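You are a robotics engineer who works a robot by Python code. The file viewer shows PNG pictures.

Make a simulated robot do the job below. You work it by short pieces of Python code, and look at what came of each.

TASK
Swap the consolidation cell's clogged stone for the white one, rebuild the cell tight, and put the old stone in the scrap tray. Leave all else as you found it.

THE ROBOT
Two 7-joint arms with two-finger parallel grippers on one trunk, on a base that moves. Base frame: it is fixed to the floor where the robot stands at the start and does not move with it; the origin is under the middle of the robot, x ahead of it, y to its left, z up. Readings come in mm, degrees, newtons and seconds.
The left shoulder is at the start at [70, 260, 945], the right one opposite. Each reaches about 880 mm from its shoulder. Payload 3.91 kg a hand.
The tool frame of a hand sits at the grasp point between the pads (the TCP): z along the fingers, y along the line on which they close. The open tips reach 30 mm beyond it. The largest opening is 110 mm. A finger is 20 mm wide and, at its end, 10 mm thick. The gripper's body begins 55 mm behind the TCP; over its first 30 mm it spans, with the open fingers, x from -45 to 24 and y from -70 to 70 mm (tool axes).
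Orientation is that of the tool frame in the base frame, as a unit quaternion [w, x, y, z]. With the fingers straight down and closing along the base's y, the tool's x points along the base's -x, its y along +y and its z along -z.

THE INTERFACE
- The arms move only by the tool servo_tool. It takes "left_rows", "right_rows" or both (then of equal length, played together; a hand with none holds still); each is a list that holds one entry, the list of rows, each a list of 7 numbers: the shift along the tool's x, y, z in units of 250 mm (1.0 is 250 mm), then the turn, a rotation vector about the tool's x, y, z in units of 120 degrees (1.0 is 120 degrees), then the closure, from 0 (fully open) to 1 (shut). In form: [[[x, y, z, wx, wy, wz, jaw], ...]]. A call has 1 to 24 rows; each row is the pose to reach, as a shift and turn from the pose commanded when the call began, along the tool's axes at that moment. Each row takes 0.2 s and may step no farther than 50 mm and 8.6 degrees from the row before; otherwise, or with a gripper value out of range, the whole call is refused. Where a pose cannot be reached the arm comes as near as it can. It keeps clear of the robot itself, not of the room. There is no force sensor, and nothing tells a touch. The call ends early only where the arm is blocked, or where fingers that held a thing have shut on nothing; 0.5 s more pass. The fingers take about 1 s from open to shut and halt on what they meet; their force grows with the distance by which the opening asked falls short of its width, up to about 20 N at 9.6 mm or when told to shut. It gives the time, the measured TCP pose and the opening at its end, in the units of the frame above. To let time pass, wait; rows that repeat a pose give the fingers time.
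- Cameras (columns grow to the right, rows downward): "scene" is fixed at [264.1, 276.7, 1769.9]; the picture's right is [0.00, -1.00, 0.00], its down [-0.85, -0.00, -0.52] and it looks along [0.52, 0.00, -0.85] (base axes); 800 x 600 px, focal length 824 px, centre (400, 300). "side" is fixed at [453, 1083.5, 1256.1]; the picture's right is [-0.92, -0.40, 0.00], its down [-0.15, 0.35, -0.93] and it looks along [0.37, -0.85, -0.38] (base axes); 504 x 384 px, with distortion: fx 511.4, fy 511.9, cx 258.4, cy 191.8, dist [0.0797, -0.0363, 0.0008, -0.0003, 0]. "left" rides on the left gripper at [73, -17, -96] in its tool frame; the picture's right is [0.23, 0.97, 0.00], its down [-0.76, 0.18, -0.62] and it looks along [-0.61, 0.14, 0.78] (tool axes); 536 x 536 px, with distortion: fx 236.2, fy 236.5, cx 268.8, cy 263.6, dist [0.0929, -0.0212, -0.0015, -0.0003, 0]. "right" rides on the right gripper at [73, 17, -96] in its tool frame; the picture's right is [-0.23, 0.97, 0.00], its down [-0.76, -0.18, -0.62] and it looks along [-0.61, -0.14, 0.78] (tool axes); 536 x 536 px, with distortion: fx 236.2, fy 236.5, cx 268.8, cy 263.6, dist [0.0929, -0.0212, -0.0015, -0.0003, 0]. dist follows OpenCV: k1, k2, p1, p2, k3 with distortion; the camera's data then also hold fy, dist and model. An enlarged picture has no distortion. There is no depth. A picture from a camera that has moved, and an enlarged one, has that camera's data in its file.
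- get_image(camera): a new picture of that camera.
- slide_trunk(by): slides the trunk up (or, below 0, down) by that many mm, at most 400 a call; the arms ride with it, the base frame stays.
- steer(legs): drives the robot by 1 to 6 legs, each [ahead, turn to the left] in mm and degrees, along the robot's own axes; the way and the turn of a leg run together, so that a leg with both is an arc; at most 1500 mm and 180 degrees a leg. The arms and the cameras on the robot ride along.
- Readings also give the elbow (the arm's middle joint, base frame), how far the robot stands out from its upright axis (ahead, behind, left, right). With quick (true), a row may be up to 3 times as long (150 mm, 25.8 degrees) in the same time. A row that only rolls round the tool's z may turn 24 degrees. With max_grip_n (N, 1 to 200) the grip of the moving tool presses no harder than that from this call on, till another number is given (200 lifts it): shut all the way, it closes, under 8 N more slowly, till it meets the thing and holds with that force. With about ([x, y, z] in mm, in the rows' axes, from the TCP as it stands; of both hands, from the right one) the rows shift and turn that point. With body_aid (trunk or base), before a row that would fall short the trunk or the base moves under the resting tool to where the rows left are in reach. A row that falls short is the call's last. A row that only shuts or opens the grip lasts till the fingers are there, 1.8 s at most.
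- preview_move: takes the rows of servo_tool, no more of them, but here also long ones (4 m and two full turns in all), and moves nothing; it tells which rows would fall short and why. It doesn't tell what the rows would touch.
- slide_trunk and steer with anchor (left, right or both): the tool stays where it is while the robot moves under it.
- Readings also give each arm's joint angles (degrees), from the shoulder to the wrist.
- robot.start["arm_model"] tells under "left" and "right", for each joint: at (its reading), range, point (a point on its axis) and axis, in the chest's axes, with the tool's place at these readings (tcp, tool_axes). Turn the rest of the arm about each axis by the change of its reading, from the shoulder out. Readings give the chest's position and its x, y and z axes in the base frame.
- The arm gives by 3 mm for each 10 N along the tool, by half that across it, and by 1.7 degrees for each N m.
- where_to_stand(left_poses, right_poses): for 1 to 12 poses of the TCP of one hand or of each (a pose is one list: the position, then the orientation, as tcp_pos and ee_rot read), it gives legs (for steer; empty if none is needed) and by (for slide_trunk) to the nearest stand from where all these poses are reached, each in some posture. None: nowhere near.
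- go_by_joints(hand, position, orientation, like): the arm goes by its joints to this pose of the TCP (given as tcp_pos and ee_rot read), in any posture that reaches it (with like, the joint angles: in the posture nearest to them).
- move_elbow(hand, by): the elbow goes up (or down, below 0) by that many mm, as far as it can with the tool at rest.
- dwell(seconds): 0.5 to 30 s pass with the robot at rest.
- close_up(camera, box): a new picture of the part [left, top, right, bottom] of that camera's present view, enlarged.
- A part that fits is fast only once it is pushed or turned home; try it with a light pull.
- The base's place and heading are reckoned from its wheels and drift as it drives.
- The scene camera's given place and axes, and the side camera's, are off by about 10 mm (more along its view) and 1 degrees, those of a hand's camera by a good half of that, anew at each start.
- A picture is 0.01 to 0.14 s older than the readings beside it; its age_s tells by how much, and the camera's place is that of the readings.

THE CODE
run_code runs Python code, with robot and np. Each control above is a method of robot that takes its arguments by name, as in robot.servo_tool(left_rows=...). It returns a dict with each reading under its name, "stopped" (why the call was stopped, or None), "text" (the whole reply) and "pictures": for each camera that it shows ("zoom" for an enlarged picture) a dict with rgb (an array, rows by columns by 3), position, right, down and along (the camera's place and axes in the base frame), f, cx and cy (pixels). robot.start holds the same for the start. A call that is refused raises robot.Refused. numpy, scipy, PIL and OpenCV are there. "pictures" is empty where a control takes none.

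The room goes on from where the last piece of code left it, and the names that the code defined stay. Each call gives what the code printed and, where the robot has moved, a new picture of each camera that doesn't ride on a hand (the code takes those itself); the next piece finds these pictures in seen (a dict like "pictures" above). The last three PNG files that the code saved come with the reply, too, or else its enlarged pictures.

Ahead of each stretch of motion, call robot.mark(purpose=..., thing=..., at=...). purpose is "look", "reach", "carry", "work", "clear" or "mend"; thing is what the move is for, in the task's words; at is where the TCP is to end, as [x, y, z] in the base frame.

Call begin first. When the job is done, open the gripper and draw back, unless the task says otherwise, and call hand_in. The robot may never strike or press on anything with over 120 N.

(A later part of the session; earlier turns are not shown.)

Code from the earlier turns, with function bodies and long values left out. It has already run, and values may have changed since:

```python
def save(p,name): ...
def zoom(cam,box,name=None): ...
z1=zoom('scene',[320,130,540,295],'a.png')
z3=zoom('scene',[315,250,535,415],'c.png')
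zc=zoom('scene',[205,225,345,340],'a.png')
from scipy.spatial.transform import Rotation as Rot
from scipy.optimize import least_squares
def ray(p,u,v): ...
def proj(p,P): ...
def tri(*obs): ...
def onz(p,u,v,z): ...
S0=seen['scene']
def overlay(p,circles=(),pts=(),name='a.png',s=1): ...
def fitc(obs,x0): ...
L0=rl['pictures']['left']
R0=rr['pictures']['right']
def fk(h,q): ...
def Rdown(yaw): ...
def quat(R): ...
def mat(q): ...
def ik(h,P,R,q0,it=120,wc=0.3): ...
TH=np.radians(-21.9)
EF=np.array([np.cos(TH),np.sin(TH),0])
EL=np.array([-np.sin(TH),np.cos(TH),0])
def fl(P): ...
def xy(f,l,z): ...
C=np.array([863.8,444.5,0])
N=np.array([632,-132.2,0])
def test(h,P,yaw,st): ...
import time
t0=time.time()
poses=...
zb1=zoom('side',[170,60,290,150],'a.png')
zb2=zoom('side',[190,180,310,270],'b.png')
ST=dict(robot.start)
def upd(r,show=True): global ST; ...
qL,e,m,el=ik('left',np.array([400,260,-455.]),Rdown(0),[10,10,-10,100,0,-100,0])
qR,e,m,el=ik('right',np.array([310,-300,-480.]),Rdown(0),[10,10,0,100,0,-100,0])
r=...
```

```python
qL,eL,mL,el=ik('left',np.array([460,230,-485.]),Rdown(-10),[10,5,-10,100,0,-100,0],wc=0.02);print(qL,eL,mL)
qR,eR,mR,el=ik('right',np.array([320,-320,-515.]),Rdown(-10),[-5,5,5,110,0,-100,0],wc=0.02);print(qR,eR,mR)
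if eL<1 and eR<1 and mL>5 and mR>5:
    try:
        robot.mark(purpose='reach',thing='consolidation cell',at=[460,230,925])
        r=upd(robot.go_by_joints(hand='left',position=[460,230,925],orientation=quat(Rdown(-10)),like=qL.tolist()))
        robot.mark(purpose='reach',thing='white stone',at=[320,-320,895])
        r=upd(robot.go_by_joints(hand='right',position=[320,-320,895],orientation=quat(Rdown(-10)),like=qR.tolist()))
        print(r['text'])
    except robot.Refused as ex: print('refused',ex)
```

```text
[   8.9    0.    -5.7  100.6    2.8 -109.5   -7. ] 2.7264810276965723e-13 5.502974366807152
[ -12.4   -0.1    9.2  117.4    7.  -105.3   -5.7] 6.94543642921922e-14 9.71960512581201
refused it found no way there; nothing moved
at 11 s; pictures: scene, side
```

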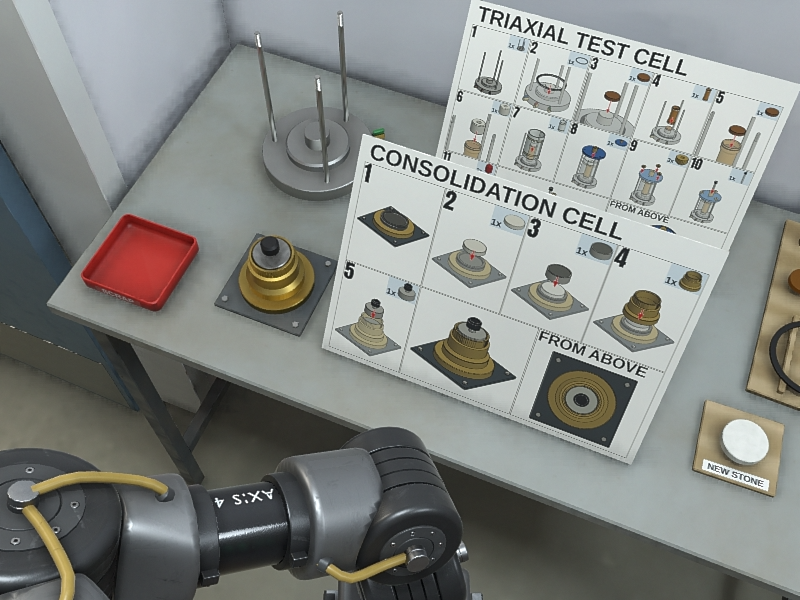

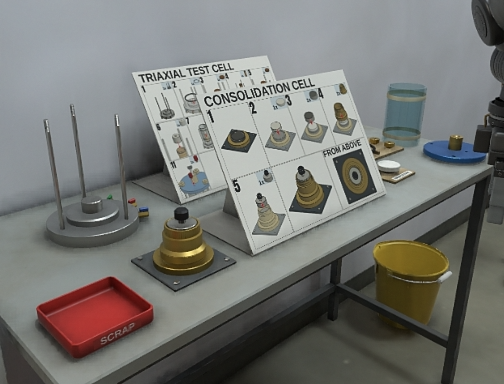

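```python
q_out={'left':[72.8,39,-108,112,-67,-23,140],'right':[72.8,39,-108,112,-67,-23,-140]}
def test2(h,P,yaw,st,wc=0.03):
    f,l,hd,zc_=st;B=xy(f,l,zc_);Rb=Rot.from_euler('z',hd,degrees=True).as_matrix()
    return ik(h,Rb.T@(P-B),Rdown(yaw-hd),q_out[h],it=150,wc=wc)
for st in [(140,620,-12,1410),(140,700,-22,1410),(140,540,0,1410)]:
    print(st)
    for h,P,yaw in [('left',C+[0,0,875],-30),('left',C+[0,0,875],-60),('left',C+[0,0,910],-200),('left',C+[0,0,1000],-60),('left',xy(587,915,870),-60),('left',xy(730,880,880),-60),('right',N+[0,0,865],0),('right',xy(490,400,910),15),('right',C+[0,0,875],30),('right',C+[0,0,940],30)]:
        q,e,m,el=test2(h,P,yaw,st);print('  ',h,yaw,q,round(e,1),round(m,1),el)
q0=np.array(ST['left_joint angles'])
for s in np.linspace(0,1,6): print(fk('left',q0+(qL-q0)*s)[0],fk('right',np.array(ST['right_joint angles'])*(1-s)+qR*s)[0])
```

```text
(140, 620, -12, 1410)
   left -30 [  64.1   -2.4 -102.6   55.3  -65.9  -14.9  129.4] 0.0 18.1 [ 406.   213.9 -170.4]
   left -60 [  65.9   -2.9 -107.3   56.3  -63.6  -11.5  102.3] 0.0 20.1 [ 409.8  211.1 -161.8]
   left -200 [  74.8   -3.2 -118.1   66.3  -59.3   -3.5  -25.7] 0.0 19.8 [ 429.3  211.9 -112.4]
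   left -60 [  84.1    0.3 -112.4   79.4  -66.9   -1.8  121.9] 0.0 17.1 [445.3 233.4 -50.6]
   left -60 [  66.3   24.3 -107.5   79.   -59.   -16.1   95.6] 0.0 25.0 [ 393.1  388.7 -152.1]
   left -60 [  69.6   -5.3 -132.6   24.3  -51.4   24.4   88.2] 0.0 14.4 [ 413.7  202.5 -150.4]
   right 0 [ 107.3   43.9 -147.    84.   -12.1   39.5 -172. ] 520.5 0.0 [ 349.3 -510.4   59.5]
   right 15 [  87.5   24.3 -147.   121.6  -26.6  -27.5 -172. ] 257.9 0.0 [ 420.1 -400.9  -41.6]
   right 30 [  87.4  -23.  -147.    57.8   -8.9   34.6 -172. ] 279.1 0.0 [410.1 -96.9 -41.7]
   right 30 [  98.   -23.  -147.    70.6   -8.9   30.  -172. ] 233.1 0.0 [411.9 -96.9  22. ]
(140, 700, -22, 1410)
   left -30 [  63.2    0.1 -100.8   60.4  -67.1  -18.   141.2] 0.0 16.9 [ 405.1  230.4 -175.9]
   left -60 [  65.5   -0.5 -106.3   61.5  -64.3  -14.1  114.3] 0.0 19.7 [ 410.3  227.  -164.9]
   left -200 [  74.7   -1.1 -117.3   70.8  -59.8   -6.   -14. ] 0.0 21.9 [ 430.6  225.3 -113.5]
   left -60 [  84.     2.  -112.    83.7  -67.3   -3.6  134.1] 0.0 16.7 [445.8 244.7 -51.3]
   left -60 [  64.3   27.8 -107.    89.1  -60.   -22.1  110.8] 0.0 24.0 [ 380.   410.5 -159.1]
   left -60 [  68.6    9.1 -107.7   46.2  -60.4   -1.5   92.1] 0.0 23.6 [ 418.6  291.  -147. ]
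   right 0 [  93.1   39.8 -147.    64.3  -12.4   38.  -172. ] 474.9 0.0 [ 365.7 -498.3   -1.5]
   right 15 [  94.4   22.3 -147.   115.2  -21.   -12.  -172. ] 338.7 0.0 [ 427.3 -388.4    1. ]
   right 30 [  90.2  -23.  -147.    59.2   -1.8   37.5 -172. ] 322.3 0.0 [411.7 -96.9 -25.1]
   right 30 [ 100.7  -23.  -147.    71.5   -2.3   32.7 -172. ] 276.1 0.0 [410.5 -96.9  37.9]
(140, 540, 0, 1410)
   left -30 [  64.5  -11.8 -105.4   37.5  -64.3   -7.7  110.9] 0.0 11.2 [ 395.2  153.6 -164.4]
   left -60 [  65.7  -12.1 -109.8   38.8  -62.7   -4.3   84. ] 0.0 10.9 [ 397.2  152.5 -159.5]
   left -200 [  74.2  -10.6 -120.4   52.3  -59.     3.4  -41.9] 0.0 12.4 [ 418.8  164.2 -115.1]
   left -60 [  83.5   -6.  -112.6   67.   -67.3    2.4  104.7] 0.0 16.7 [439.5 192.2 -54.3]
   left -60 [  68.    13.6 -109.    58.9  -58.6   -6.5   77.1] 0.0 25.4 [ 413.6  320.7 -149.5]
   left -60 [  70.9  -10.7 -147.    16.3   -4.4   55.6  129.2] 242.7 0.0 [ 388.6  147.2 -172.7]
   right 0 [  98.3   60.5 -147.    89.1  -18.7   19.6 -172. ] 443.3 0.0 [ 272.9 -581.1    3.3]
   right 15 [  81.3   24.4 -147.   126.1  -33.   -38.7 -172. ] 159.2 0.0 [ 413.4 -401.5  -79.1]
   right 30 [  86.1  -23.  -147.    59.2  -14.5   30.6 -172. ] 246.0 0.0 [409.1 -96.9 -49.2]
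   right 30 [  96.4  -22.9 -147.    71.7  -14.1   26.7 -172. ] 204.5 0.0 [412.7 -97.5  12.1]
[ 400.4  260.  -456. ] [315.1  26.5  82.5]
[ 478.5   95.7 -421.1] [326.7 158.8  51.4]
[ 548.7   23.5 -351.5] [407.6 195.3 122.9]
[ 597.4   61.2 -326.3] [602.3  59.   51. ]
[ 577.5  156.  -384.7] [ 622.6 -162.9 -261.8]
[ 460.  230. -485.] [ 320. -320. -515.]
at 11 s; pictures: none, as the robot has not moved
```

```python
q_out['right']=q_out['left']
for st in [(120,680,-18,1410)]:
    print(st,xy(st[0],st[1],0))
    for h,P,yaw in [('left',C+[0,0,875],-50),('left',C+[0,0,910],0),('left',C+[0,0,910],-200),('left',C+[0,0,1000],-60),('left',xy(587,915,870),-60),('left',xy(705,860,880),-60),('left',xy(700,950,870),-60),('right',N+[0,0,865],-22),('right',N+[0,0,865],0),('right',xy(500,200,900),0),('right',xy(490,400,910),0),('right',xy(490,650,910),0),('right',C+[0,0,875],0),('right',C+[0,0,875],15),('right',C+[0,0,940],15)]:
        q,e,m,el=test2(h,P,yaw,st);print('  ',h,yaw,q,round(e,1),round(m,1),el)
qR,eR,mR,el=ik('right',np.array([330,-350,-495.]),Rdown(20),q_out['right'],wc=0.02);print(qR,eR,mR,el)
```

```text
(120, 680, -18, 1410) [365.  586.2   0. ]
   left -50 [  65.    -5.1 -105.    50.4  -64.6  -11.4  114.3] 0.0 17.9 [ 405.7  196.4 -165.2]
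   left 0 [ 65.2  -2.4 -95.   56.2 -72.5 -18.2 164.8] 0.0 7.2 [ 410.9  213.7 -160.5]
   left -200 [  74.5   -5.1 -118.1   61.7  -59.5   -1.7  -21.7] 0.0 17.9 [ 426.9  199.  -114. ]
   left -60 [  83.6   -1.3 -111.7   75.2  -67.5   -0.8  125.5] 0.0 16.5 [443.9 222.7 -53.5]
   left -60 [  65.8   23.7 -107.1   80.7  -59.7  -17.6  103.7] 0.0 24.3 [ 393.1  384.8 -155.3]
   left -60 [  68.3    1.9 -109.6   38.1  -60.7    1.5   88.4] 0.0 23.3 [ 418.4  243.4 -149.7]
   left -60 [  67.7   12.4 -108.6   42.8  -58.4    1.2   82.4] 0.0 25.6 [ 414.   312.5 -151.5]
   right -22 [  60.    50.2 -102.8   44.7  -50.5   10.2   94.4] 0.0 33.5 [ 296.4 -531.5 -138.9]
   right 0 [  60.9   50.2 -105.4   45.3  -49.2   11.2   74. ] 0.0 34.8 [ 297.7 -531.7 -136.4]
   right 0 [  57.8   70.  -102.1   98.3  -48.7  -16.1   95.5] 0.0 35.3 [ 200.1 -605.5  -89.8]
   right 0 [  63.6   47.1 -107.7  114.1  -61.6  -31.   133.9] 0.0 22.4 [ 315.6 -517.5 -132.8]
   right 0 [  68.     5.8 -111.9   98.9  -69.4  -25.3  164.7] 0.0 7.3 [ 417.3 -270.1 -152.8]
   right 0 [  63.2  -12.3 -102.2   39.1  -65.8  -11.9  123.7] 0.0 10.7 [ 391.1 -149.9 -169.7]
   right 15 [  64.1  -12.5 -105.2   39.9  -64.8   -9.4  110.8] 0.0 10.5 [ 392.7 -149.  -166.1]
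   right 15 [  73.3   -8.7 -107.7   57.   -68.5   -5.9  124.2] 0.0 14.3 [ 421.3 -174.  -115.2]
[  62.9   55.4 -108.2  116.5  -58.2  -31.   124.7] 2.7746191644532033e-13 25.823051462993554 [ 278.4 -555.  -117.7]
at 11 s; pictures: none, as the robot has not moved
```

```python
qR,eR,mR,el=ik('right',np.array([290,-340,-490.]),Rdown(20),q_out['right'],wc=0.02);print(qR,eR,mR,el)
goal=xy(125,690,0);hg=-18
def endp(x,r=160):
    a,d=x;h0=np.radians(a);h1=np.radians(hg)
    p=np.array([0.1,0.6])+d*np.array([np.cos(h0),np.sin(h0)])
    return p+r*np.array([np.sin(h0)-np.sin(h1),np.cos(h1)-np.cos(h0)])
s=least_squares(lambda x:endp(x)-goal[:2],[60,500]).x
legs=[[0,round(s[0]+0.3,1)],[round(s[1]),0],[round(160*np.radians(s[0]-hg)),round(hg-s[0],1)]]
legs=[[float(a),float(b)] for a,b in legs];print(legs)
robot.mark(purpose='reach',thing='white stone',at=[290,-340,920])
r=upd(robot.go_by_joints(hand='right',position=[290,-340,920],orientation=quat(Rdown(20)),like=qR.tolist()))
if not r['stopped'] and np.abs(np.array(r['right_joint angles'])-qR).max()<40:
    robot.mark(purpose='reach',thing='consolidation cell',at=[834,717,955])
    r=upd(robot.steer(legs=legs));print(r['text'])
    L1=robot.get_image(camera='left')['pictures']['left'];R1=robot.get_image(camera='right')['pictures']['right']
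    save(L1,'a.png');save(R1,'b.png')
```

```text
[  60.8   56.2 -109.5  123.5  -59.   -36.7  129.7] 1.4875560250110662e-13 20.54940630025625 [ 269.7 -558.6 -123.5]
[[0.0, 71.0], [523.0, 0.0], [248.0, -88.7]]
t 16.6 stopped None
  left [400.5 260.7 955.3] [-0.11, 0.0, 0.23] w 110.0 [  72.8   39.1 -108.   112.8  -67.7  -23.1  161.2]
  right [ 289.9 -340.1  919.4] [-0.02, -0.11, 20.15] w 110.0 [  57.8   56.9 -105.4  123.4  -60.9  -37.1  128.9]
t 25.5 stopped stopped in leg 3: the robot was blocked (the scanner: something stands in an arm's way); the commanded pose is now the measured one
  left [108.3 989.9 955.4] [0.0, 0.0, 65.09] w 110.0 [  72.8   39.1 -108.   112.8  -67.7  -23.2  161.2]
  right [607.3 636.9 920.2] [0.17, -0.16, 85.22] w 110.0 [  57.9   56.9 -105.3  123.4  -61.   -37.1  129. ]
time: 25.5
left_tcp_pos: [108.3, 989.9, 955.4]
left_ee_rot: [0.0, -0.538, 0.843, 0.0]
left_gripper_width: 110.0
left_joint angles: [72.8, 39.1, -108.0, 112.8, -67.7, -23.2, 161.2]
left_elbow: [-103.4, 1047.3, 1309.7]
right_tcp_pos: [607.3, 636.9, 920.2]
right_ee_rot: [0.0, -0.677, 0.736, 0.002]
right_gripper_width: 110.0
right_joint angles: [57.9, 56.9, -105.3, 123.4, -61.0, -37.1, 129.0]
right_elbow: [795.3, 517.0, 1278.3]
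trunk travel left (down, up): [-920.0, 20.0]
robot x, y, heading: [174.0, 518.2, 65.0]
stands out: [491.0, 284.0, 550.0, 632.0]
chest position: [176.9, 516.3, 1411.3]
chest axes: [[0.4221, 0.9065, -0.0001], [-0.9065, 0.4221, 0.0], [0.0001, 0.0001, 1.0]]
stopped in leg 3: the robot was blocked (the scanner: something stands in an arm's way); the commanded pose is now the measured one
at 26 s; pictures: scene, side, a.png, b.png
```

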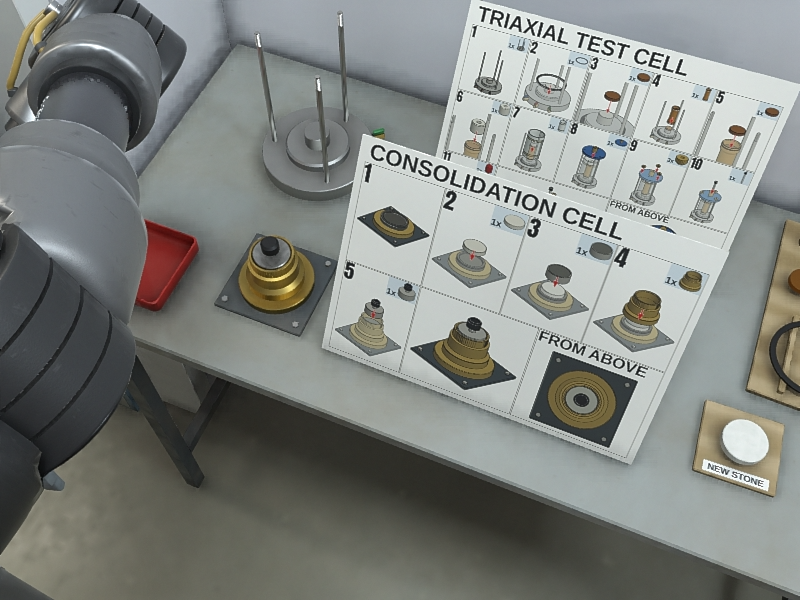

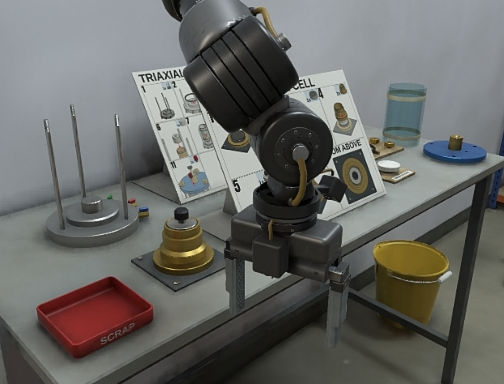

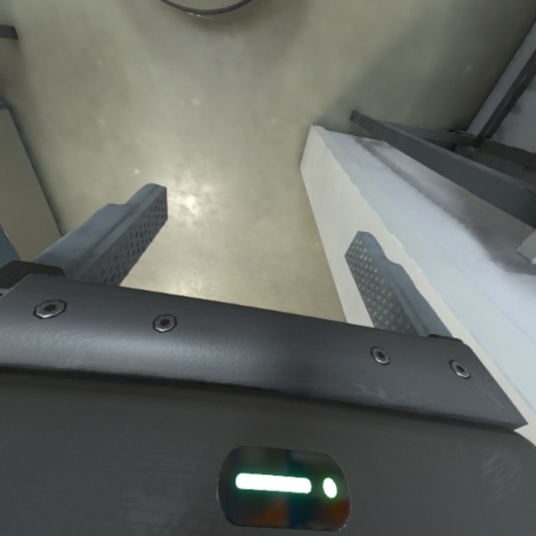

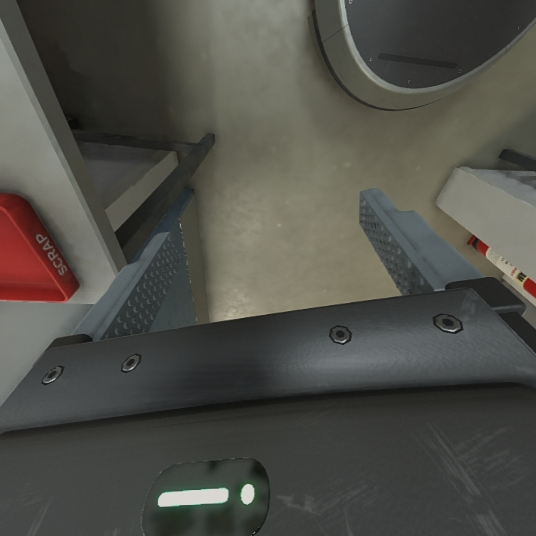

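```python
for uv in [(312,125),(300,170)]: print('jamb',fl(onz(L1,*uv,0)))
for uv in [(456,168),(436,204)]: print('jambR',fl(onz(R1,*uv,0)))
print('ext',fl(tri((R1,470,240),(L0,510,20))[0]))
print('elbow',fl(ST['left_elbow']),'robot',fl([174,518.2,0]),'goal',fl(goal))
def sim(legs,start,pts):
    x,y,h=start;out=[]
    for d,a in legs:
        for k in range(40):
            h+=a/80;x+=d/40*np.cos(np.radians(h));y+=d/40*np.sin(np.radians(h));h+=a/80
            if k%8==7:
                Rb=Rot.from_euler('z',h,degrees=True).as_matrix()
                print(round(h),fl([x,y,0])[:2],[fl(Rb@np.array([*p,0])+[x,y,0])[:2] for p in pts])
d=goal[:2]-[174,518.2];ch=np.degrees(np.arctan2(d[1],d[0]));print(ch,np.linalg.norm(d))
sim([[0,-35],[140,0],[70,-48]],[174,518.2,65],[(362,475),(400,260),(312,-400)])
```

```text
jamb [-440.4 1019.4    0. ]
jamb [-438.6 1183.     0. ]
jambR [-437.5 1013.4    0. ]
jambR [-440.2 1164.     0. ]
ext [-235.1  976.9  425.4]
elbow [-486.6  933.2 1309.7] robot [-31.8 545.7   0. ] goal [125. 690.   0.]
20.7147918110557 213.1186366623288
58 [-31.8 545.7] [array([-436. ,  985.4]), array([-217.7,  985.1]), array([416.7, 782.7])]
51 [-31.8 545.7] [array([-379.4, 1031.4]), array([-162.7, 1004.5]), array([442.2, 726.3])]
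44 [-31.8 545.7] [array([-317.6, 1070.1]), array([-105.8, 1017. ]), array([460.7, 667.2])]
37 [-31.8 545.7] [array([-251.6, 1101. ]), array([ -47.9, 1022.5]), array([471.8, 606.2])]
30 [-31.8 545.7] [array([-182.3, 1123.7]), array([  10.4, 1020.9]), array([475.5, 544.4])]
30 [-14.6 567.7] [array([-165. , 1145.7]), array([  27.6, 1042.9]), array([492.7, 566.4])]
30 [  2.7 589.8] [array([-147.7, 1167.7]), array([  44.9, 1065. ]), array([510. , 588.5])]
30 [ 20.  611.8] [array([-130.4, 1189.8]), array([  62.2, 1087. ]), array([527.3, 610.5])]
30 [ 37.3 633.8] [array([-113.2, 1211.8]), array([  79.5, 1109. ]), array([544.6, 632.6])]
30 [ 54.5 655.9] [array([ -95.9, 1233.8]), array([  96.8, 1131.1]), array([561.8, 654.6])]
20 [ 64.1 666.1] [array([  12.1, 1261.1]), array([ 184.9, 1127.6]), array([564. , 580.2])]
11 [ 75.2 674.6] [array([ 123.2, 1269.9]), array([ 271.3, 1109.5]), array([553.8, 506.6])]
1 [ 87.5 681.2] [array([ 234.1, 1260.1]), array([ 353.4, 1077.3]), array([531.4, 435.7])]
-8 [100.8 685.6] [array([ 341.9, 1231.9]), array([ 429. , 1031.8]), array([497.6, 369.5])]
-18 [114.6 687.7] [array([ 443.5, 1186.2]), array([496. , 974.3]), array([453.1, 309.8])]
at 26 s; pictures: none, as the robot has not moved
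```

```python
Rb=Rot.from_euler('z',65,degrees=True).as_matrix()
eb=Rb.T@(np.array(ST['left_elbow'])-[176.9,516.3,0]);print(eb)
def sim2(legs):
    x,y,h=176.9,516.3,65;dm=[];fm=[]
    for d,a in legs:
        dd=[]
        for k in range(40):
            h+=a/80;x+=d/40*np.cos(np.radians(h));y+=d/40*np.sin(np.radians(h));h+=a/80
            Rb=Rot.from_euler('z',h,degrees=True).as_matrix()
            e=fl(Rb@eb+[x,y,0]);dd.append(np.hypot(max(e[0]+440,0),max(1016-e[1],0)))
            fm.append(fl(Rb@np.array([312,-400,0])+[x,y,0]))
        dm.append(round(min(dd)))
    fm=np.array(fm);print(legs,'end',fl([x,y,0]),round(h),'jamb',dm,'rhand',fm[fm[:,0].argmax()])
sim2([[-90,0],[-35,-22],[205,3],[120,-62]])
sim2([[-100,0],[-25,-22],[215,4],[125,-64]])
```

```text
[ 362.8  478.4 1309.7]
[[-90, 0], [-35, -22], [205, 3], [120, -62]] end [131.6 677.8   0. ] -16 jamb [85, 109, 133, 189] rhand [568.4 569.6   0. ]
[[-100, 0], [-25, -22], [215, 4], [125, -64]] end [139.3 690.    0. ] -17 jamb [85, 112, 134, 184] rhand [573.5 582.8   0. ]
at 26 s; pictures: none, as the robot has not moved
```

```python
legs=[[-100,0],[-25,-22],[212,4],[106,-64]]
sim2(legs)
robot.mark(purpose='mend',thing='consolidation cell',at=[825,715,955])
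r=upd(robot.steer(legs=legs));print(r['text'])
L1=robot.get_image(camera='left')['pictures']['left'];R1=robot.get_image(camera='right')['pictures']['right']
save(L1,'a.png');save(R1,'b.png')
```

```text
[[-100, 0], [-25, -22], [212, 4], [106, -64]] end [123.7 676.4   0. ] -17 jamb [85, 112, 134, 183] rhand [568.2 586.    0. ]
t 32.0 stopped None
  left [817.7 732.6 955.3] [-0.23, -0.03, -15.17] w 110.0 [  72.8   39.2 -107.9  112.9  -67.9  -23.1  161.3]
  right [553.3 182.5 920.9] [-0.0, -0.11, 4.93] w 110.0 [  57.8   56.9 -105.1  123.5  -61.2  -37.1  129.1]
time: 32.0
left_tcp_pos: [817.7, 732.6, 955.3]
left_ee_rot: [0.0, 0.132, 0.991, -0.002]
left_gripper_width: 110.0
left_joint angles: [72.8, 39.2, -107.9, 112.9, -67.9, -23.1, 161.3]
left_elbow: [841.6, 953.6, 1309.1]
right_tcp_pos: [553.3, 182.5, 920.9]
right_ee_rot: [0.001, -0.043, 0.999, 0.0]
right_gripper_width: 110.0
right_joint angles: [57.8, 56.9, -105.1, 123.5, -61.2, -37.1, 129.1]
right_elbow: [470.7, -20.8, 1283.1]
trunk travel left (down, up): [-920.0, 20.0]
robot x, y, heading: [364.1, 585.7, -15.0]
stands out: [490.0, 284.0, 551.0, 632.0]
chest position: [362.8, 587.4, 1410.5]
chest axes: [[0.9649, -0.2625, 0.0003], [0.2625, 0.9649, -0.0005], [-0.0001, 0.0005, 1.0]]
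at 32 s; pictures: scene, side, a.png, b.png
```

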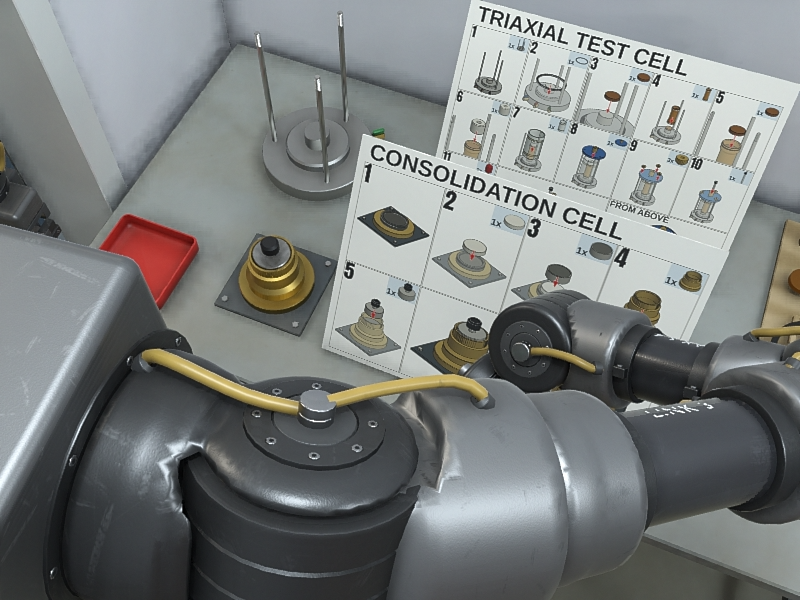

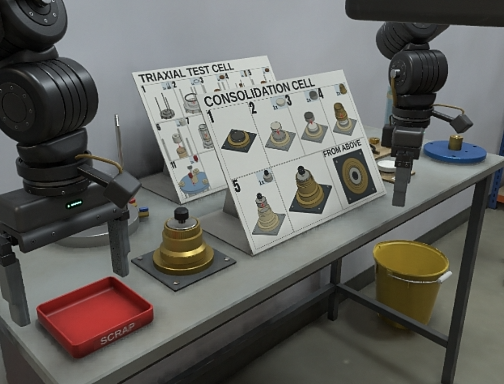

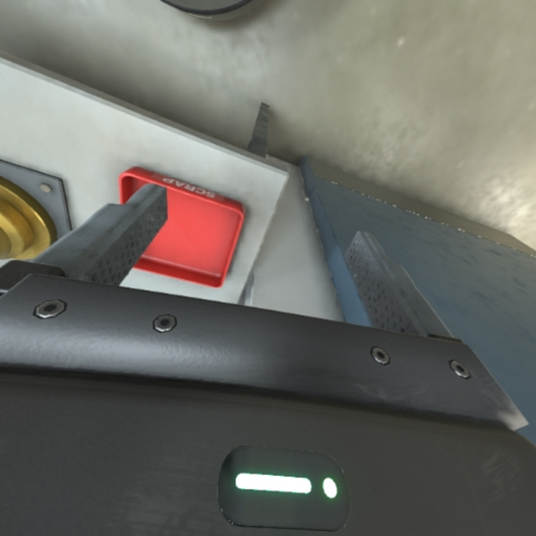

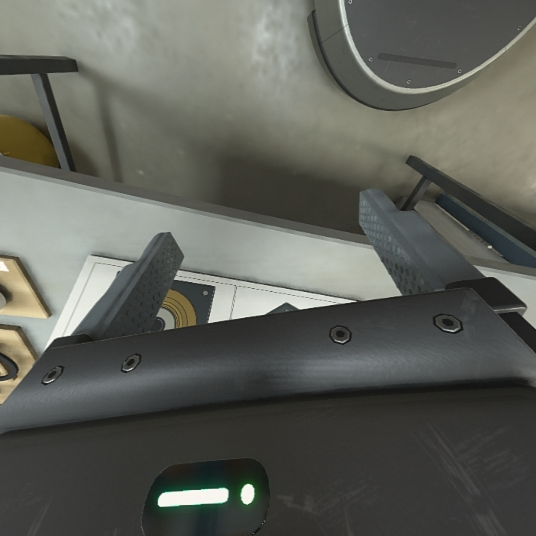

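```python
print('bolt',onz(L1,45,187,833.7),'was 835.2 512.6')
print('plate corner',onz(L1,62,179,829),'was 829.1 526.7')
print('table corner',onz(L1,287,174,824),'was 830.9 752.3')
print('board br',onz(R1,89,255,826),'was 611.3 1.2')
print('stone board',onz(R1,17,258,828),'was 604 -70')
def tool(h): return np.array(ST[h+'_tcp_pos']),mat(ST[h+'_ee_rot'])
pts=[]
for h in ('left','right'):
    p,R=tool(h)
    for sy in(-60,60):
        pts.append(p+R@[0,sy,30])
overlay(seen['side'],pts=pts,name='a.png',s=2)
zl=zoom('side',[0,150,200,340],'b.png')
zl1=zoom('left',[0,110,180,290],'c.png')
print(ST['left_ee_rot'],[L1[k].tolist() for k in ('position','right','down','along')])
```

```text
bolt [825.8 531.6 833.7] was 835.2 512.6
plate corner [820.4 546.2 829. ] was 829.1 526.7
table corner [820.8 749.7 824. ] was 830.9 752.3
board br [595.3   5.4 826. ] was 611.3 1.2
stone board [588.9 -56.2 828. ] was 604 -70
[0.0, 0.132, 0.991, -0.002] [[745.8, 735.8, 1052.5], [0.0356, 0.9994, -0.0026], [0.7819, -0.0262, 0.6228], [0.6223, -0.0242, -0.7824]]
at 32 s; pictures: a.png, b.png, c.png
```

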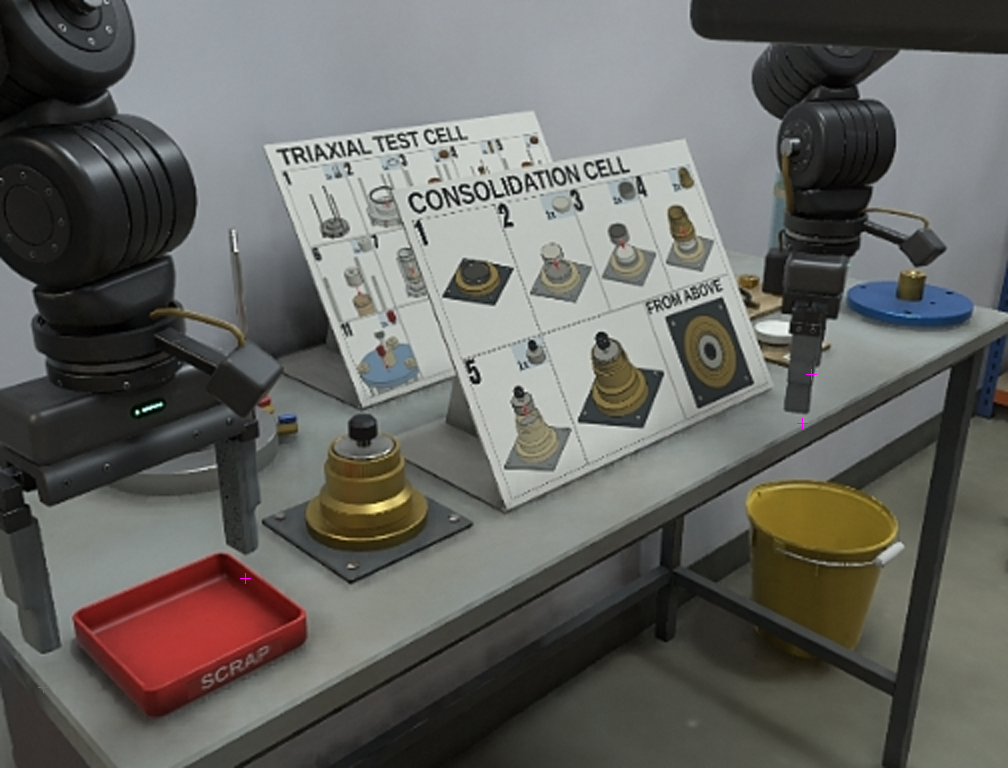

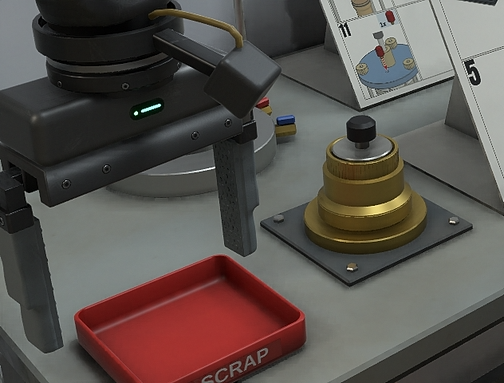

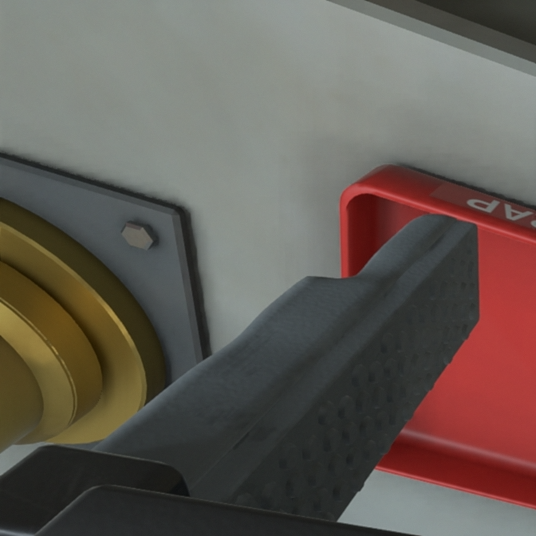

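```python
for dz in (-15,-20,-25):
    print(dz,onz(zl1,137,235,833.7+dz)-[835.2,512.6,833.7],onz(L1,287,174,824+dz)-[830.9,752.3,824],onz(R1,89,255,826+dz)-[611.3,1.2,826])
def T4(p,R): T=np.eye(4);T[:3,:3]=R;T[:3,3]=p;return T
CMD={'left':np.r_[ST['left_tcp_pos'],-15.1,110.],'right':np.r_[ST['right_tcp_pos'],4.95,110.]} # x y z yaw width
LOG=[]
def plan(h,wps,v=200,w=38,blend=25,n=None):
    P=[CMD[h].copy()]
    for a in wps: P.append(np.array([P[-1][i] if a[i] is None else a[i] for i in range(5)],float))
    cost=lambda d:np.maximum(np.maximum(np.linalg.norm(d[...,:3],axis=-1)/v,np.abs(d[...,3])/w),np.abs(d[...,4])/110)
    pts=[P[0]]
    for i in range(1,len(P)-1):
        a=P[i-1]-P[i];b=P[i+1]-P[i]
        ka=min(.5,blend/max(np.linalg.norm(a[:3]),1e-6));kb=min(.5,blend/max(np.linalg.norm(b[:3]),1e-6))
        if np.linalg.norm(a[:3])<.5 or np.linalg.norm(b[:3])<.5: ka=kb=0
        for s in np.linspace(0,1,12): pts.append(P[i]+(1-s)**2*ka*a+s*s*kb*b)
    pts.append(P[-1]);pts=np.array(pts)
    S=np.r_[0,np.cumsum(cost(np.diff(pts,axis=0))+1e-9)]
    if n is None: n=int(np.ceil(S[-1]/0.2+1))
    st=np.ones(n)
    if n>2: st[0]=st[-1]=.5
    s=np.cumsum(st)/st.sum()*S[-1]
    return np.stack([np.interp(s,S,pts[:,i]) for i in range(5)],1)
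def torows(h,path):
    c=CMD[h];R=Rdown(c[3])
    return [[*map(float,R.T@(p[:3]-c[:3])/250),0.,0.,float(-(p[3]-c[3])/120),float(np.clip(1-p[4]/110,0,1))] for p in path]
def play(show=True,preview=False,**kw):
    paths={h:np.atleast_2d(np.array(kw.pop(h),float)) for h in ('left','right') if h in kw}
    n=max(len(p) for p in paths.values())
    paths={h:np.vstack([p]+[p[-1:]]*(n-len(p))) for h,p in paths.items()}
    for i in range(0,n,24):
        a={h+'_rows':[torows(h,p[i:i+24])] for h,p in paths.items()}
        if preview: r=robot.preview_move(**a);print(r['text']);return r
        r=upd(robot.servo_tool(**a,**kw),show)
        for h,p in paths.items():
            CMD[h]=p[i:i+24][-1].copy()
            if show: print('   cmd',h,CMD[h],'meas-cmd',np.array(r[h+'_tcp_pos'])-CMD[h][:3])
        LOG.append(({h:CMD[h].copy() for h in CMD},{k:v for k,v in r.items() if k!='pictures'}))
        if r['stopped']: print(r['text']);raise RuntimeError('stopped')
    return r
VIEWS={}
def snap(h,key,box=None,name=None):
    p=zoom(h,box) if box else robot.get_image(camera=h)['pictures'][h]
    p=dict(p);p['cmd']=CMD[h].copy();p['meas']=tool(h);p['hand']=h;VIEWS[key]=p
    if name: save(p,name)
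    return p
snap('left','v0',[0,130,130,260])
CL=np.array([862.,446.])
path=plan('left',[[850,520,985,-44,55],[*CL,965,-50,50]])
play(left=path,preview=True)
robot.mark(purpose='reach',thing='loading cap of the consolidation cell',at=[862,446,965])
r=play(left=path);print(r['text'],r['pictures'].keys())
snap('left','v1f',None,'a.png');snap('left','v1',[160,90,380,310],'b.png')
```

```text
-15 [ -3.3   5.2 -15. ] [ -5.2  -1.7 -15. ] [ -6.8 -10.9 -15. ]
-20 [ -1.5   0.5 -20. ] [ -3.6  -1.4 -20. ] [ -3.7 -15.9 -20. ]
-25 [  0.3  -4.1 -25. ] [ -1.9  -1.1 -25. ] [ -0.7 -20.9 -25. ]
every row is in reach
t 34.4 stopped None
  left [861.4 447.  965.8] [-0.1, -0.05, -50.16] w 50.4 [  77.6   -5.4 -109.2   65.6  -68.5   -4.   127.4]
  right [553.8 182.2 920.7] [-0.0, -0.11, 4.93] w 110.0 [  58.    56.9 -105.1  123.6  -61.3  -37.   129.3]
   cmd left [862. 446. 965. -50.  50.] meas-cmd [-0.6  1.   0.8]
time: 34.4
left_tcp_pos: [861.4, 447.0, 965.8]
left_ee_rot: [0.0, 0.424, 0.906, -0.001]
left_gripper_width: 50.4
left_joint angles: [77.6, -5.4, -109.2, 65.6, -68.5, -4.0, 127.4]
left_elbow: [834.0, 664.3, 1320.6]
right_tcp_pos: [553.8, 182.2, 920.7]
right_ee_rot: [0.001, -0.043, 0.999, 0.0]
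right_gripper_width: 110.0
right_joint angles: [58.0, 56.9, -105.1, 123.6, -61.3, -37.0, 129.3]
right_elbow: [466.3, -22.3, 1281.2]
left joints allow a turn about the tool's z of: [320.0, -50.0]
trunk travel left (down, up): [-920.0, 20.0]
robot x, y, heading: [364.0, 585.7, -15.0]
stands out: [576.0, 284.0, 323.0, 632.0]
chest position: [363.2, 586.3, 1408.6]
chest axes: [[0.9651, -0.2619, -0.0002], [0.2619, 0.9651, -0.0002], [0.0003, 0.0001, 1.0]] dict_keys([])
at 34 s; pictures: scene, side, a.png, b.png
```

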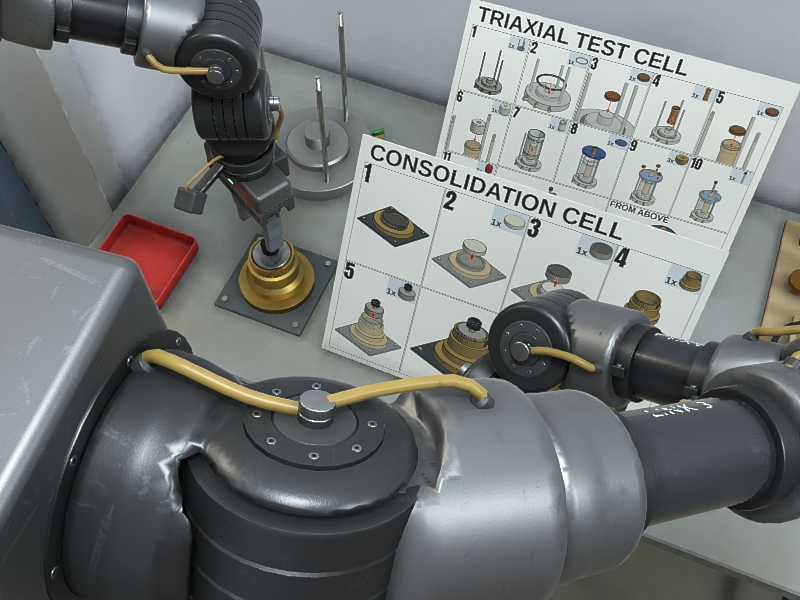

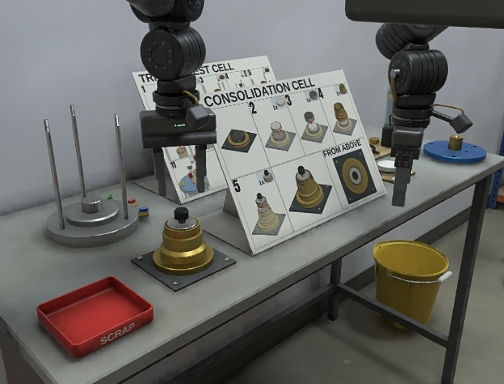

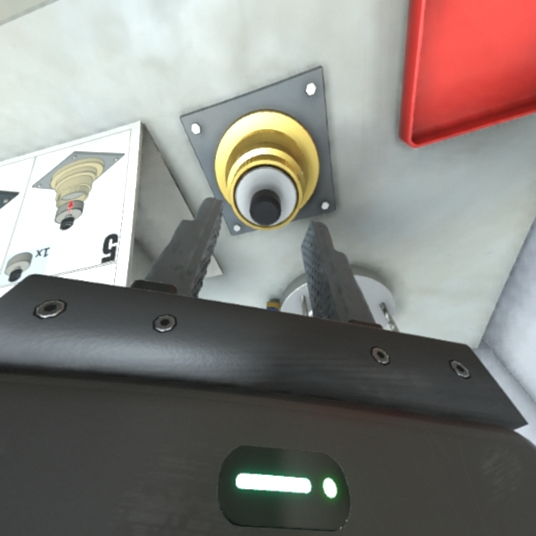

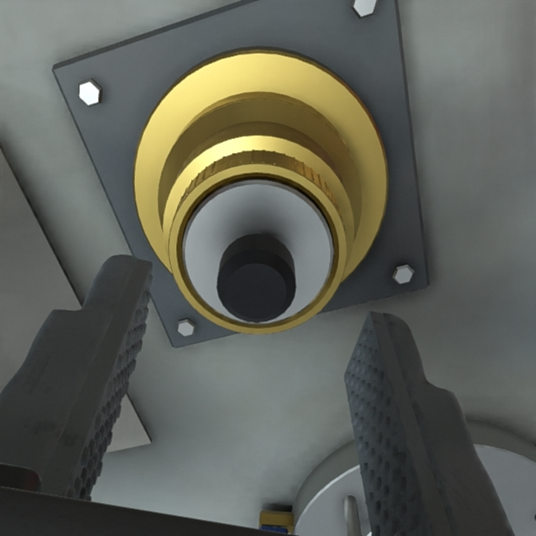

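```python
s1=zoom('scene',[205,185,345,290],'a.png');d1=zoom('side',[130,160,230,236],'b.png')
snap('left','v1t',[190,150,340,300],'c.png')
snap('left','v1b',[170,60,350,240])
v1=VIEWS['v1']
print([v1[k].tolist() for k in ('position','right','down','along')],v1['f'],v1['cx'],v1['cy'])
for z in (808,813,818):
    B=[onz(v1,*uv,z) for uv in [(365,3),(89,93),(186,328),(403,274)]]
    print(z,np.array(B),np.mean(B,0),[np.linalg.norm(B[i]-B[i-1]).round(1) for i in range(4)])
print(onz(v1,256,292,902))
```

```text
[[804.5, 489.8, 1060.0], [0.6017, 0.7987, -0.0028], [0.6242, -0.4682, 0.6253], [0.4981, -0.378, -0.7803]] 587.7 264.9 417.0
808 [[837.7 507.9 808. ]
 [798.6 409.3 808. ]
 [897.5 370.4 808. ]
 [936.2 469.2 808. ]] [867.5 439.2 808. ] [np.float64(105.8), np.float64(106.0), np.float64(106.2), np.float64(106.1)]
813 [[837.  507.6 813. ]
 [798.8 410.9 813. ]
 [895.7 372.8 813. ]
 [933.6 469.6 813. ]] [866.3 440.2 813. ] [np.float64(103.7), np.float64(103.9), np.float64(104.1), np.float64(103.9)]
818 [[836.4 507.2 818. ]
 [798.9 412.5 818. ]
 [893.8 375.2 818. ]
 [931.  470.  818. ]] [865.  441.2 818. ] [np.float64(101.6), np.float64(101.8), np.float64(102.0), np.float64(101.8)]
[866.1 439.5 902. ]
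at 34 s; pictures: a.png, b.png, c.png
```

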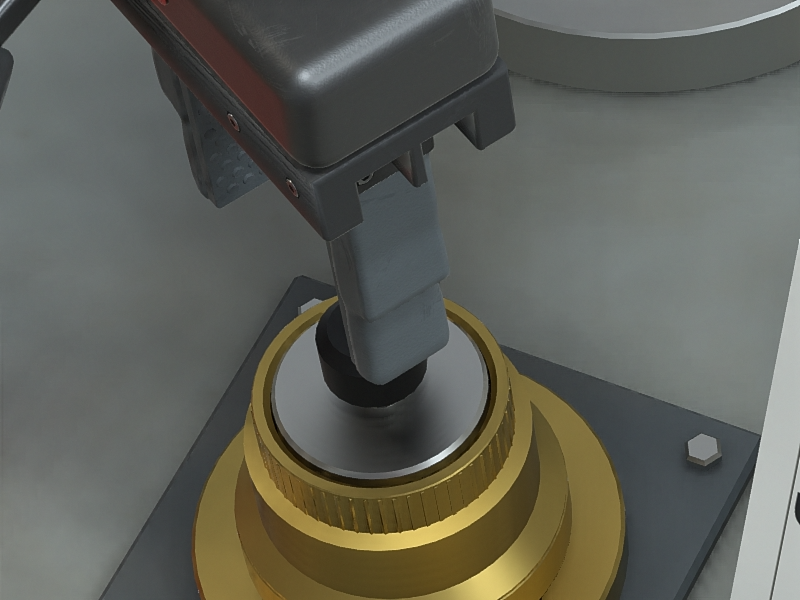

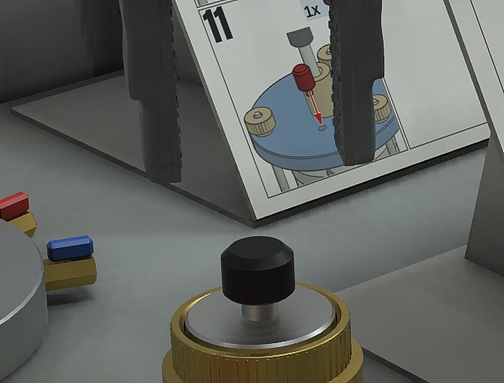

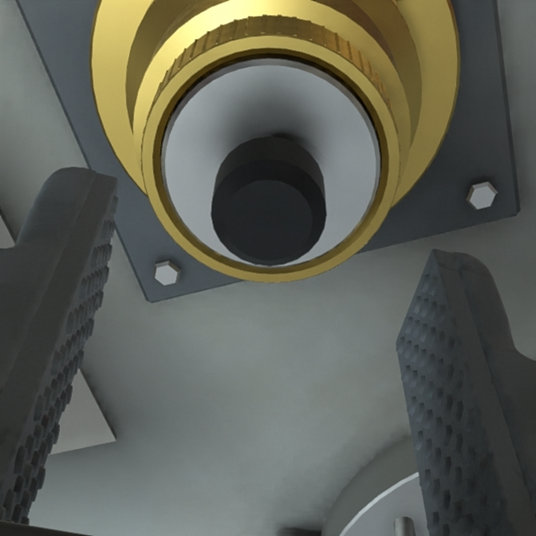

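```python
def camT(p): return T4(np.array(p['position']),np.stack([p['right'],p['down'],p['along']],1))
def nominal(ps):
    Ts=[np.linalg.inv(T4(*m))@camT(p) for p,m in ps]
    for T in Ts: print(T[:3,3],np.round(Rot.from_matrix(T[:3,:3]).as_euler('xyz',degrees=True),2).tolist())
    return T4(np.mean([T[:3,3] for T in Ts],0),Rot.from_matrix([T[:3,:3] for T in Ts]).mean().as_matrix())
st0=robot.start
NOM={'left':nominal([(L0,(st0['left_tcp_pos'],mat(st0['left_ee_rot']))),(VIEWS['v0'],VIEWS['v0']['meas']),(v1,v1['meas'])]),
     'right':nominal([(R0,(st0['right_tcp_pos'],mat(st0['right_ee_rot']))),(R1,([553.3,182.5,920.9],mat([0.001,-0.043,0.999,0])))])}
def withT(p,T):
    q=dict(p);q['position']=T[:3,3];q['right'],q['down'],q['along']=T[:3,:3].T;return q
fobs=[(VIEWS['v1t'],(118,178),(10,-25,30)),(VIEWS['v1t'],(434,250),(10,25,30)),(VIEWS['v1t'],(397,343),(-10,25,30)),(zl1,(477,224),(10,-55,30)),(zl1,(479,318),(-10,-55,30)),(L1,(358,231),(10,55,30)),(L1,(345,256),(-10,55,30))]
for p,uv,P in fobs: print(uv,proj(withT(p,NOM['left']),P)[0])
def dT(x): return T4(x[:3],Rot.from_rotvec(np.radians(x[3:6])).as_matrix())
def ext(h,x): T=NOM[h].copy();T[:3,3]+=x[:3];T[:3,:3]=Rot.from_rotvec(np.radians(x[3:6])).as_matrix()@T[:3,:3];return T
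def res(x):
    return np.r_[np.concatenate([(proj(withT(p,ext('left',x)),P)[0]-uv)/p['f']/0.002 for p,uv,P in fobs]),x[:3]/4,x[3:]/0.4]
s=least_squares(res,np.zeros(6));print(np.round(s.x,2).tolist(),s.fun);XL=s.x
def cal(p,x=None):
    h=p['hand'];c=p['cmd'];return withT(p,T4(c[:3],Rdown(c[3]))@ext(h,XC[h] if x is None else x))
XC={'left':XL,'right':np.zeros(6)}
for z in (808,813,818):
    B=[onz(cal(v1),*uv,z) for uv in [(365,3),(89,93),(186,328),(403,274)]]
    print(z,np.mean(B,0),[float(np.linalg.norm(B[i]-B[i-1]).round(1)) for i in range(4)])
print(onz(cal(v1),256,292,902))
P,e=tri((s1,220,208),(d1,181,182));Q=CMD['left'][:3]+Rdown(-50)@[10,25,30];print(P,e,Q,Q-P,'knob',np.array([863.9,443.6,922])+Q-P)
print('knob',fitc([(zc,[(323,100),(421,100),(372,57),(373,137)]),(d1,[(220,257),(295,257),(257,272)])],[863,444,919,11]))
save(VIEWS['v1b'],'a.png');save(VIEWS['v0'],'b.png')
```

```text
[ 69.3 -18.1 -96.2] [-38.57, -0.07, 76.85]
[ 70.2 -16.1 -97.2] [-38.54, 0.08, 76.87]
[ 69.2 -16.4 -94.2] [-38.68, -0.05, 76.84]
[ 72.5  18.6 -93.4] [-38.5, -0.02, 103.24]
[ 71.   17.4 -92.7] [-38.63, 0.06, 103.11]
(118, 178) [144.1 181.4]
(434, 250) [446.7 246.6]
(397, 343) [408.1 344.1]
(477, 224) [498.9 228.3]
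(479, 318) [500.  326.7]
(358, 231) [362.3 229.7]
(345, 256) [347.7 255.7]
[0.01, 3.49, 2.67, 0.35, -0.42, -0.39] [ 2.8 -0.5 -1.2 -2.  -2.4  1.3 -0.3 -1.3  0.1  3.1  2.3 -1.3 -1.6  1.2  0.   0.9  0.7  0.9 -1.1 -1. ]
808 [870.1 439.3 808. ] [105.2, 105.4, 105.8, 105.5]
813 [868.9 440.4 813. ] [103.1, 103.3, 103.7, 103.4]
818 [867.6 441.4 818. ] [101.0, 101.2, 101.6, 101.3]
[868.5 440.5 902. ]
[872.  472.  954.1] [0.5, 0.5] [874.7 469.7 935. ] [  2.8  -2.3 -19.1] knob [866.7 441.3 902.9]
knob (array([864.1, 444. , 918.8,  11.9]), np.float64(0.65))
at 34 s; pictures: a.png, b.png
```

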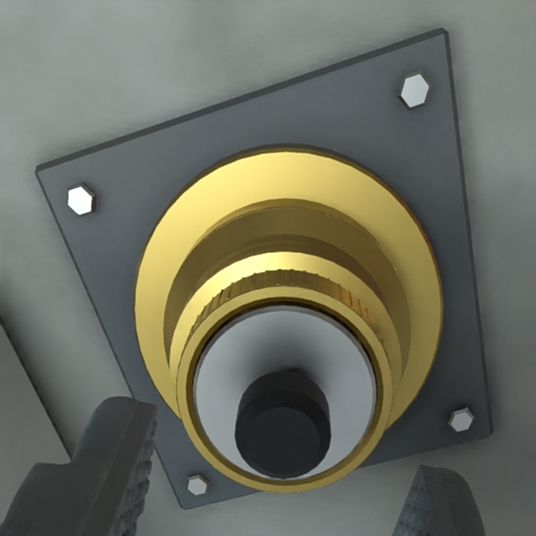

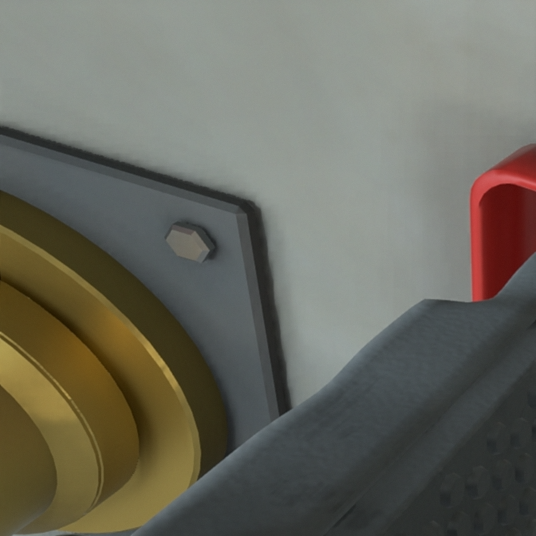

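```python
CL=np.array([867.5,440.8])
robot.mark(purpose='reach',thing='loading cap of the consolidation cell',at=[867.5,440.8,916])
r=play(left=plan('left',[[*CL,940,-50,44],[*CL,916,-50,44]],v=90,blend=10))
snap('left','v2b',[165,70,355,260],'a.png');s2=zoom('scene',[205,195,345,300],'b.png');d2=zoom('side',[130,180,230,256],'c.png')
snap('left','v2t',[190,150,340,300]);
```

```text
t 35.7 stopped None
  left [866.5 441.9 917.3] [-0.1, -0.05, -50.16] w 44.5 [  72.5   -8.7 -112.4   54.5  -64.1   -3.2  121. ]
  right [554.7 182.8 920.4] [0.11, -0.12, 4.93] w 110.0 [  58.    56.9 -105.1  123.6  -61.3  -37.   129.3]
   cmd left [867.5 440.8 916.  -50.   44. ] meas-cmd [-1.   1.1  1.3]
at 36 s; pictures: scene, side, a.png, b.png, c.png
```

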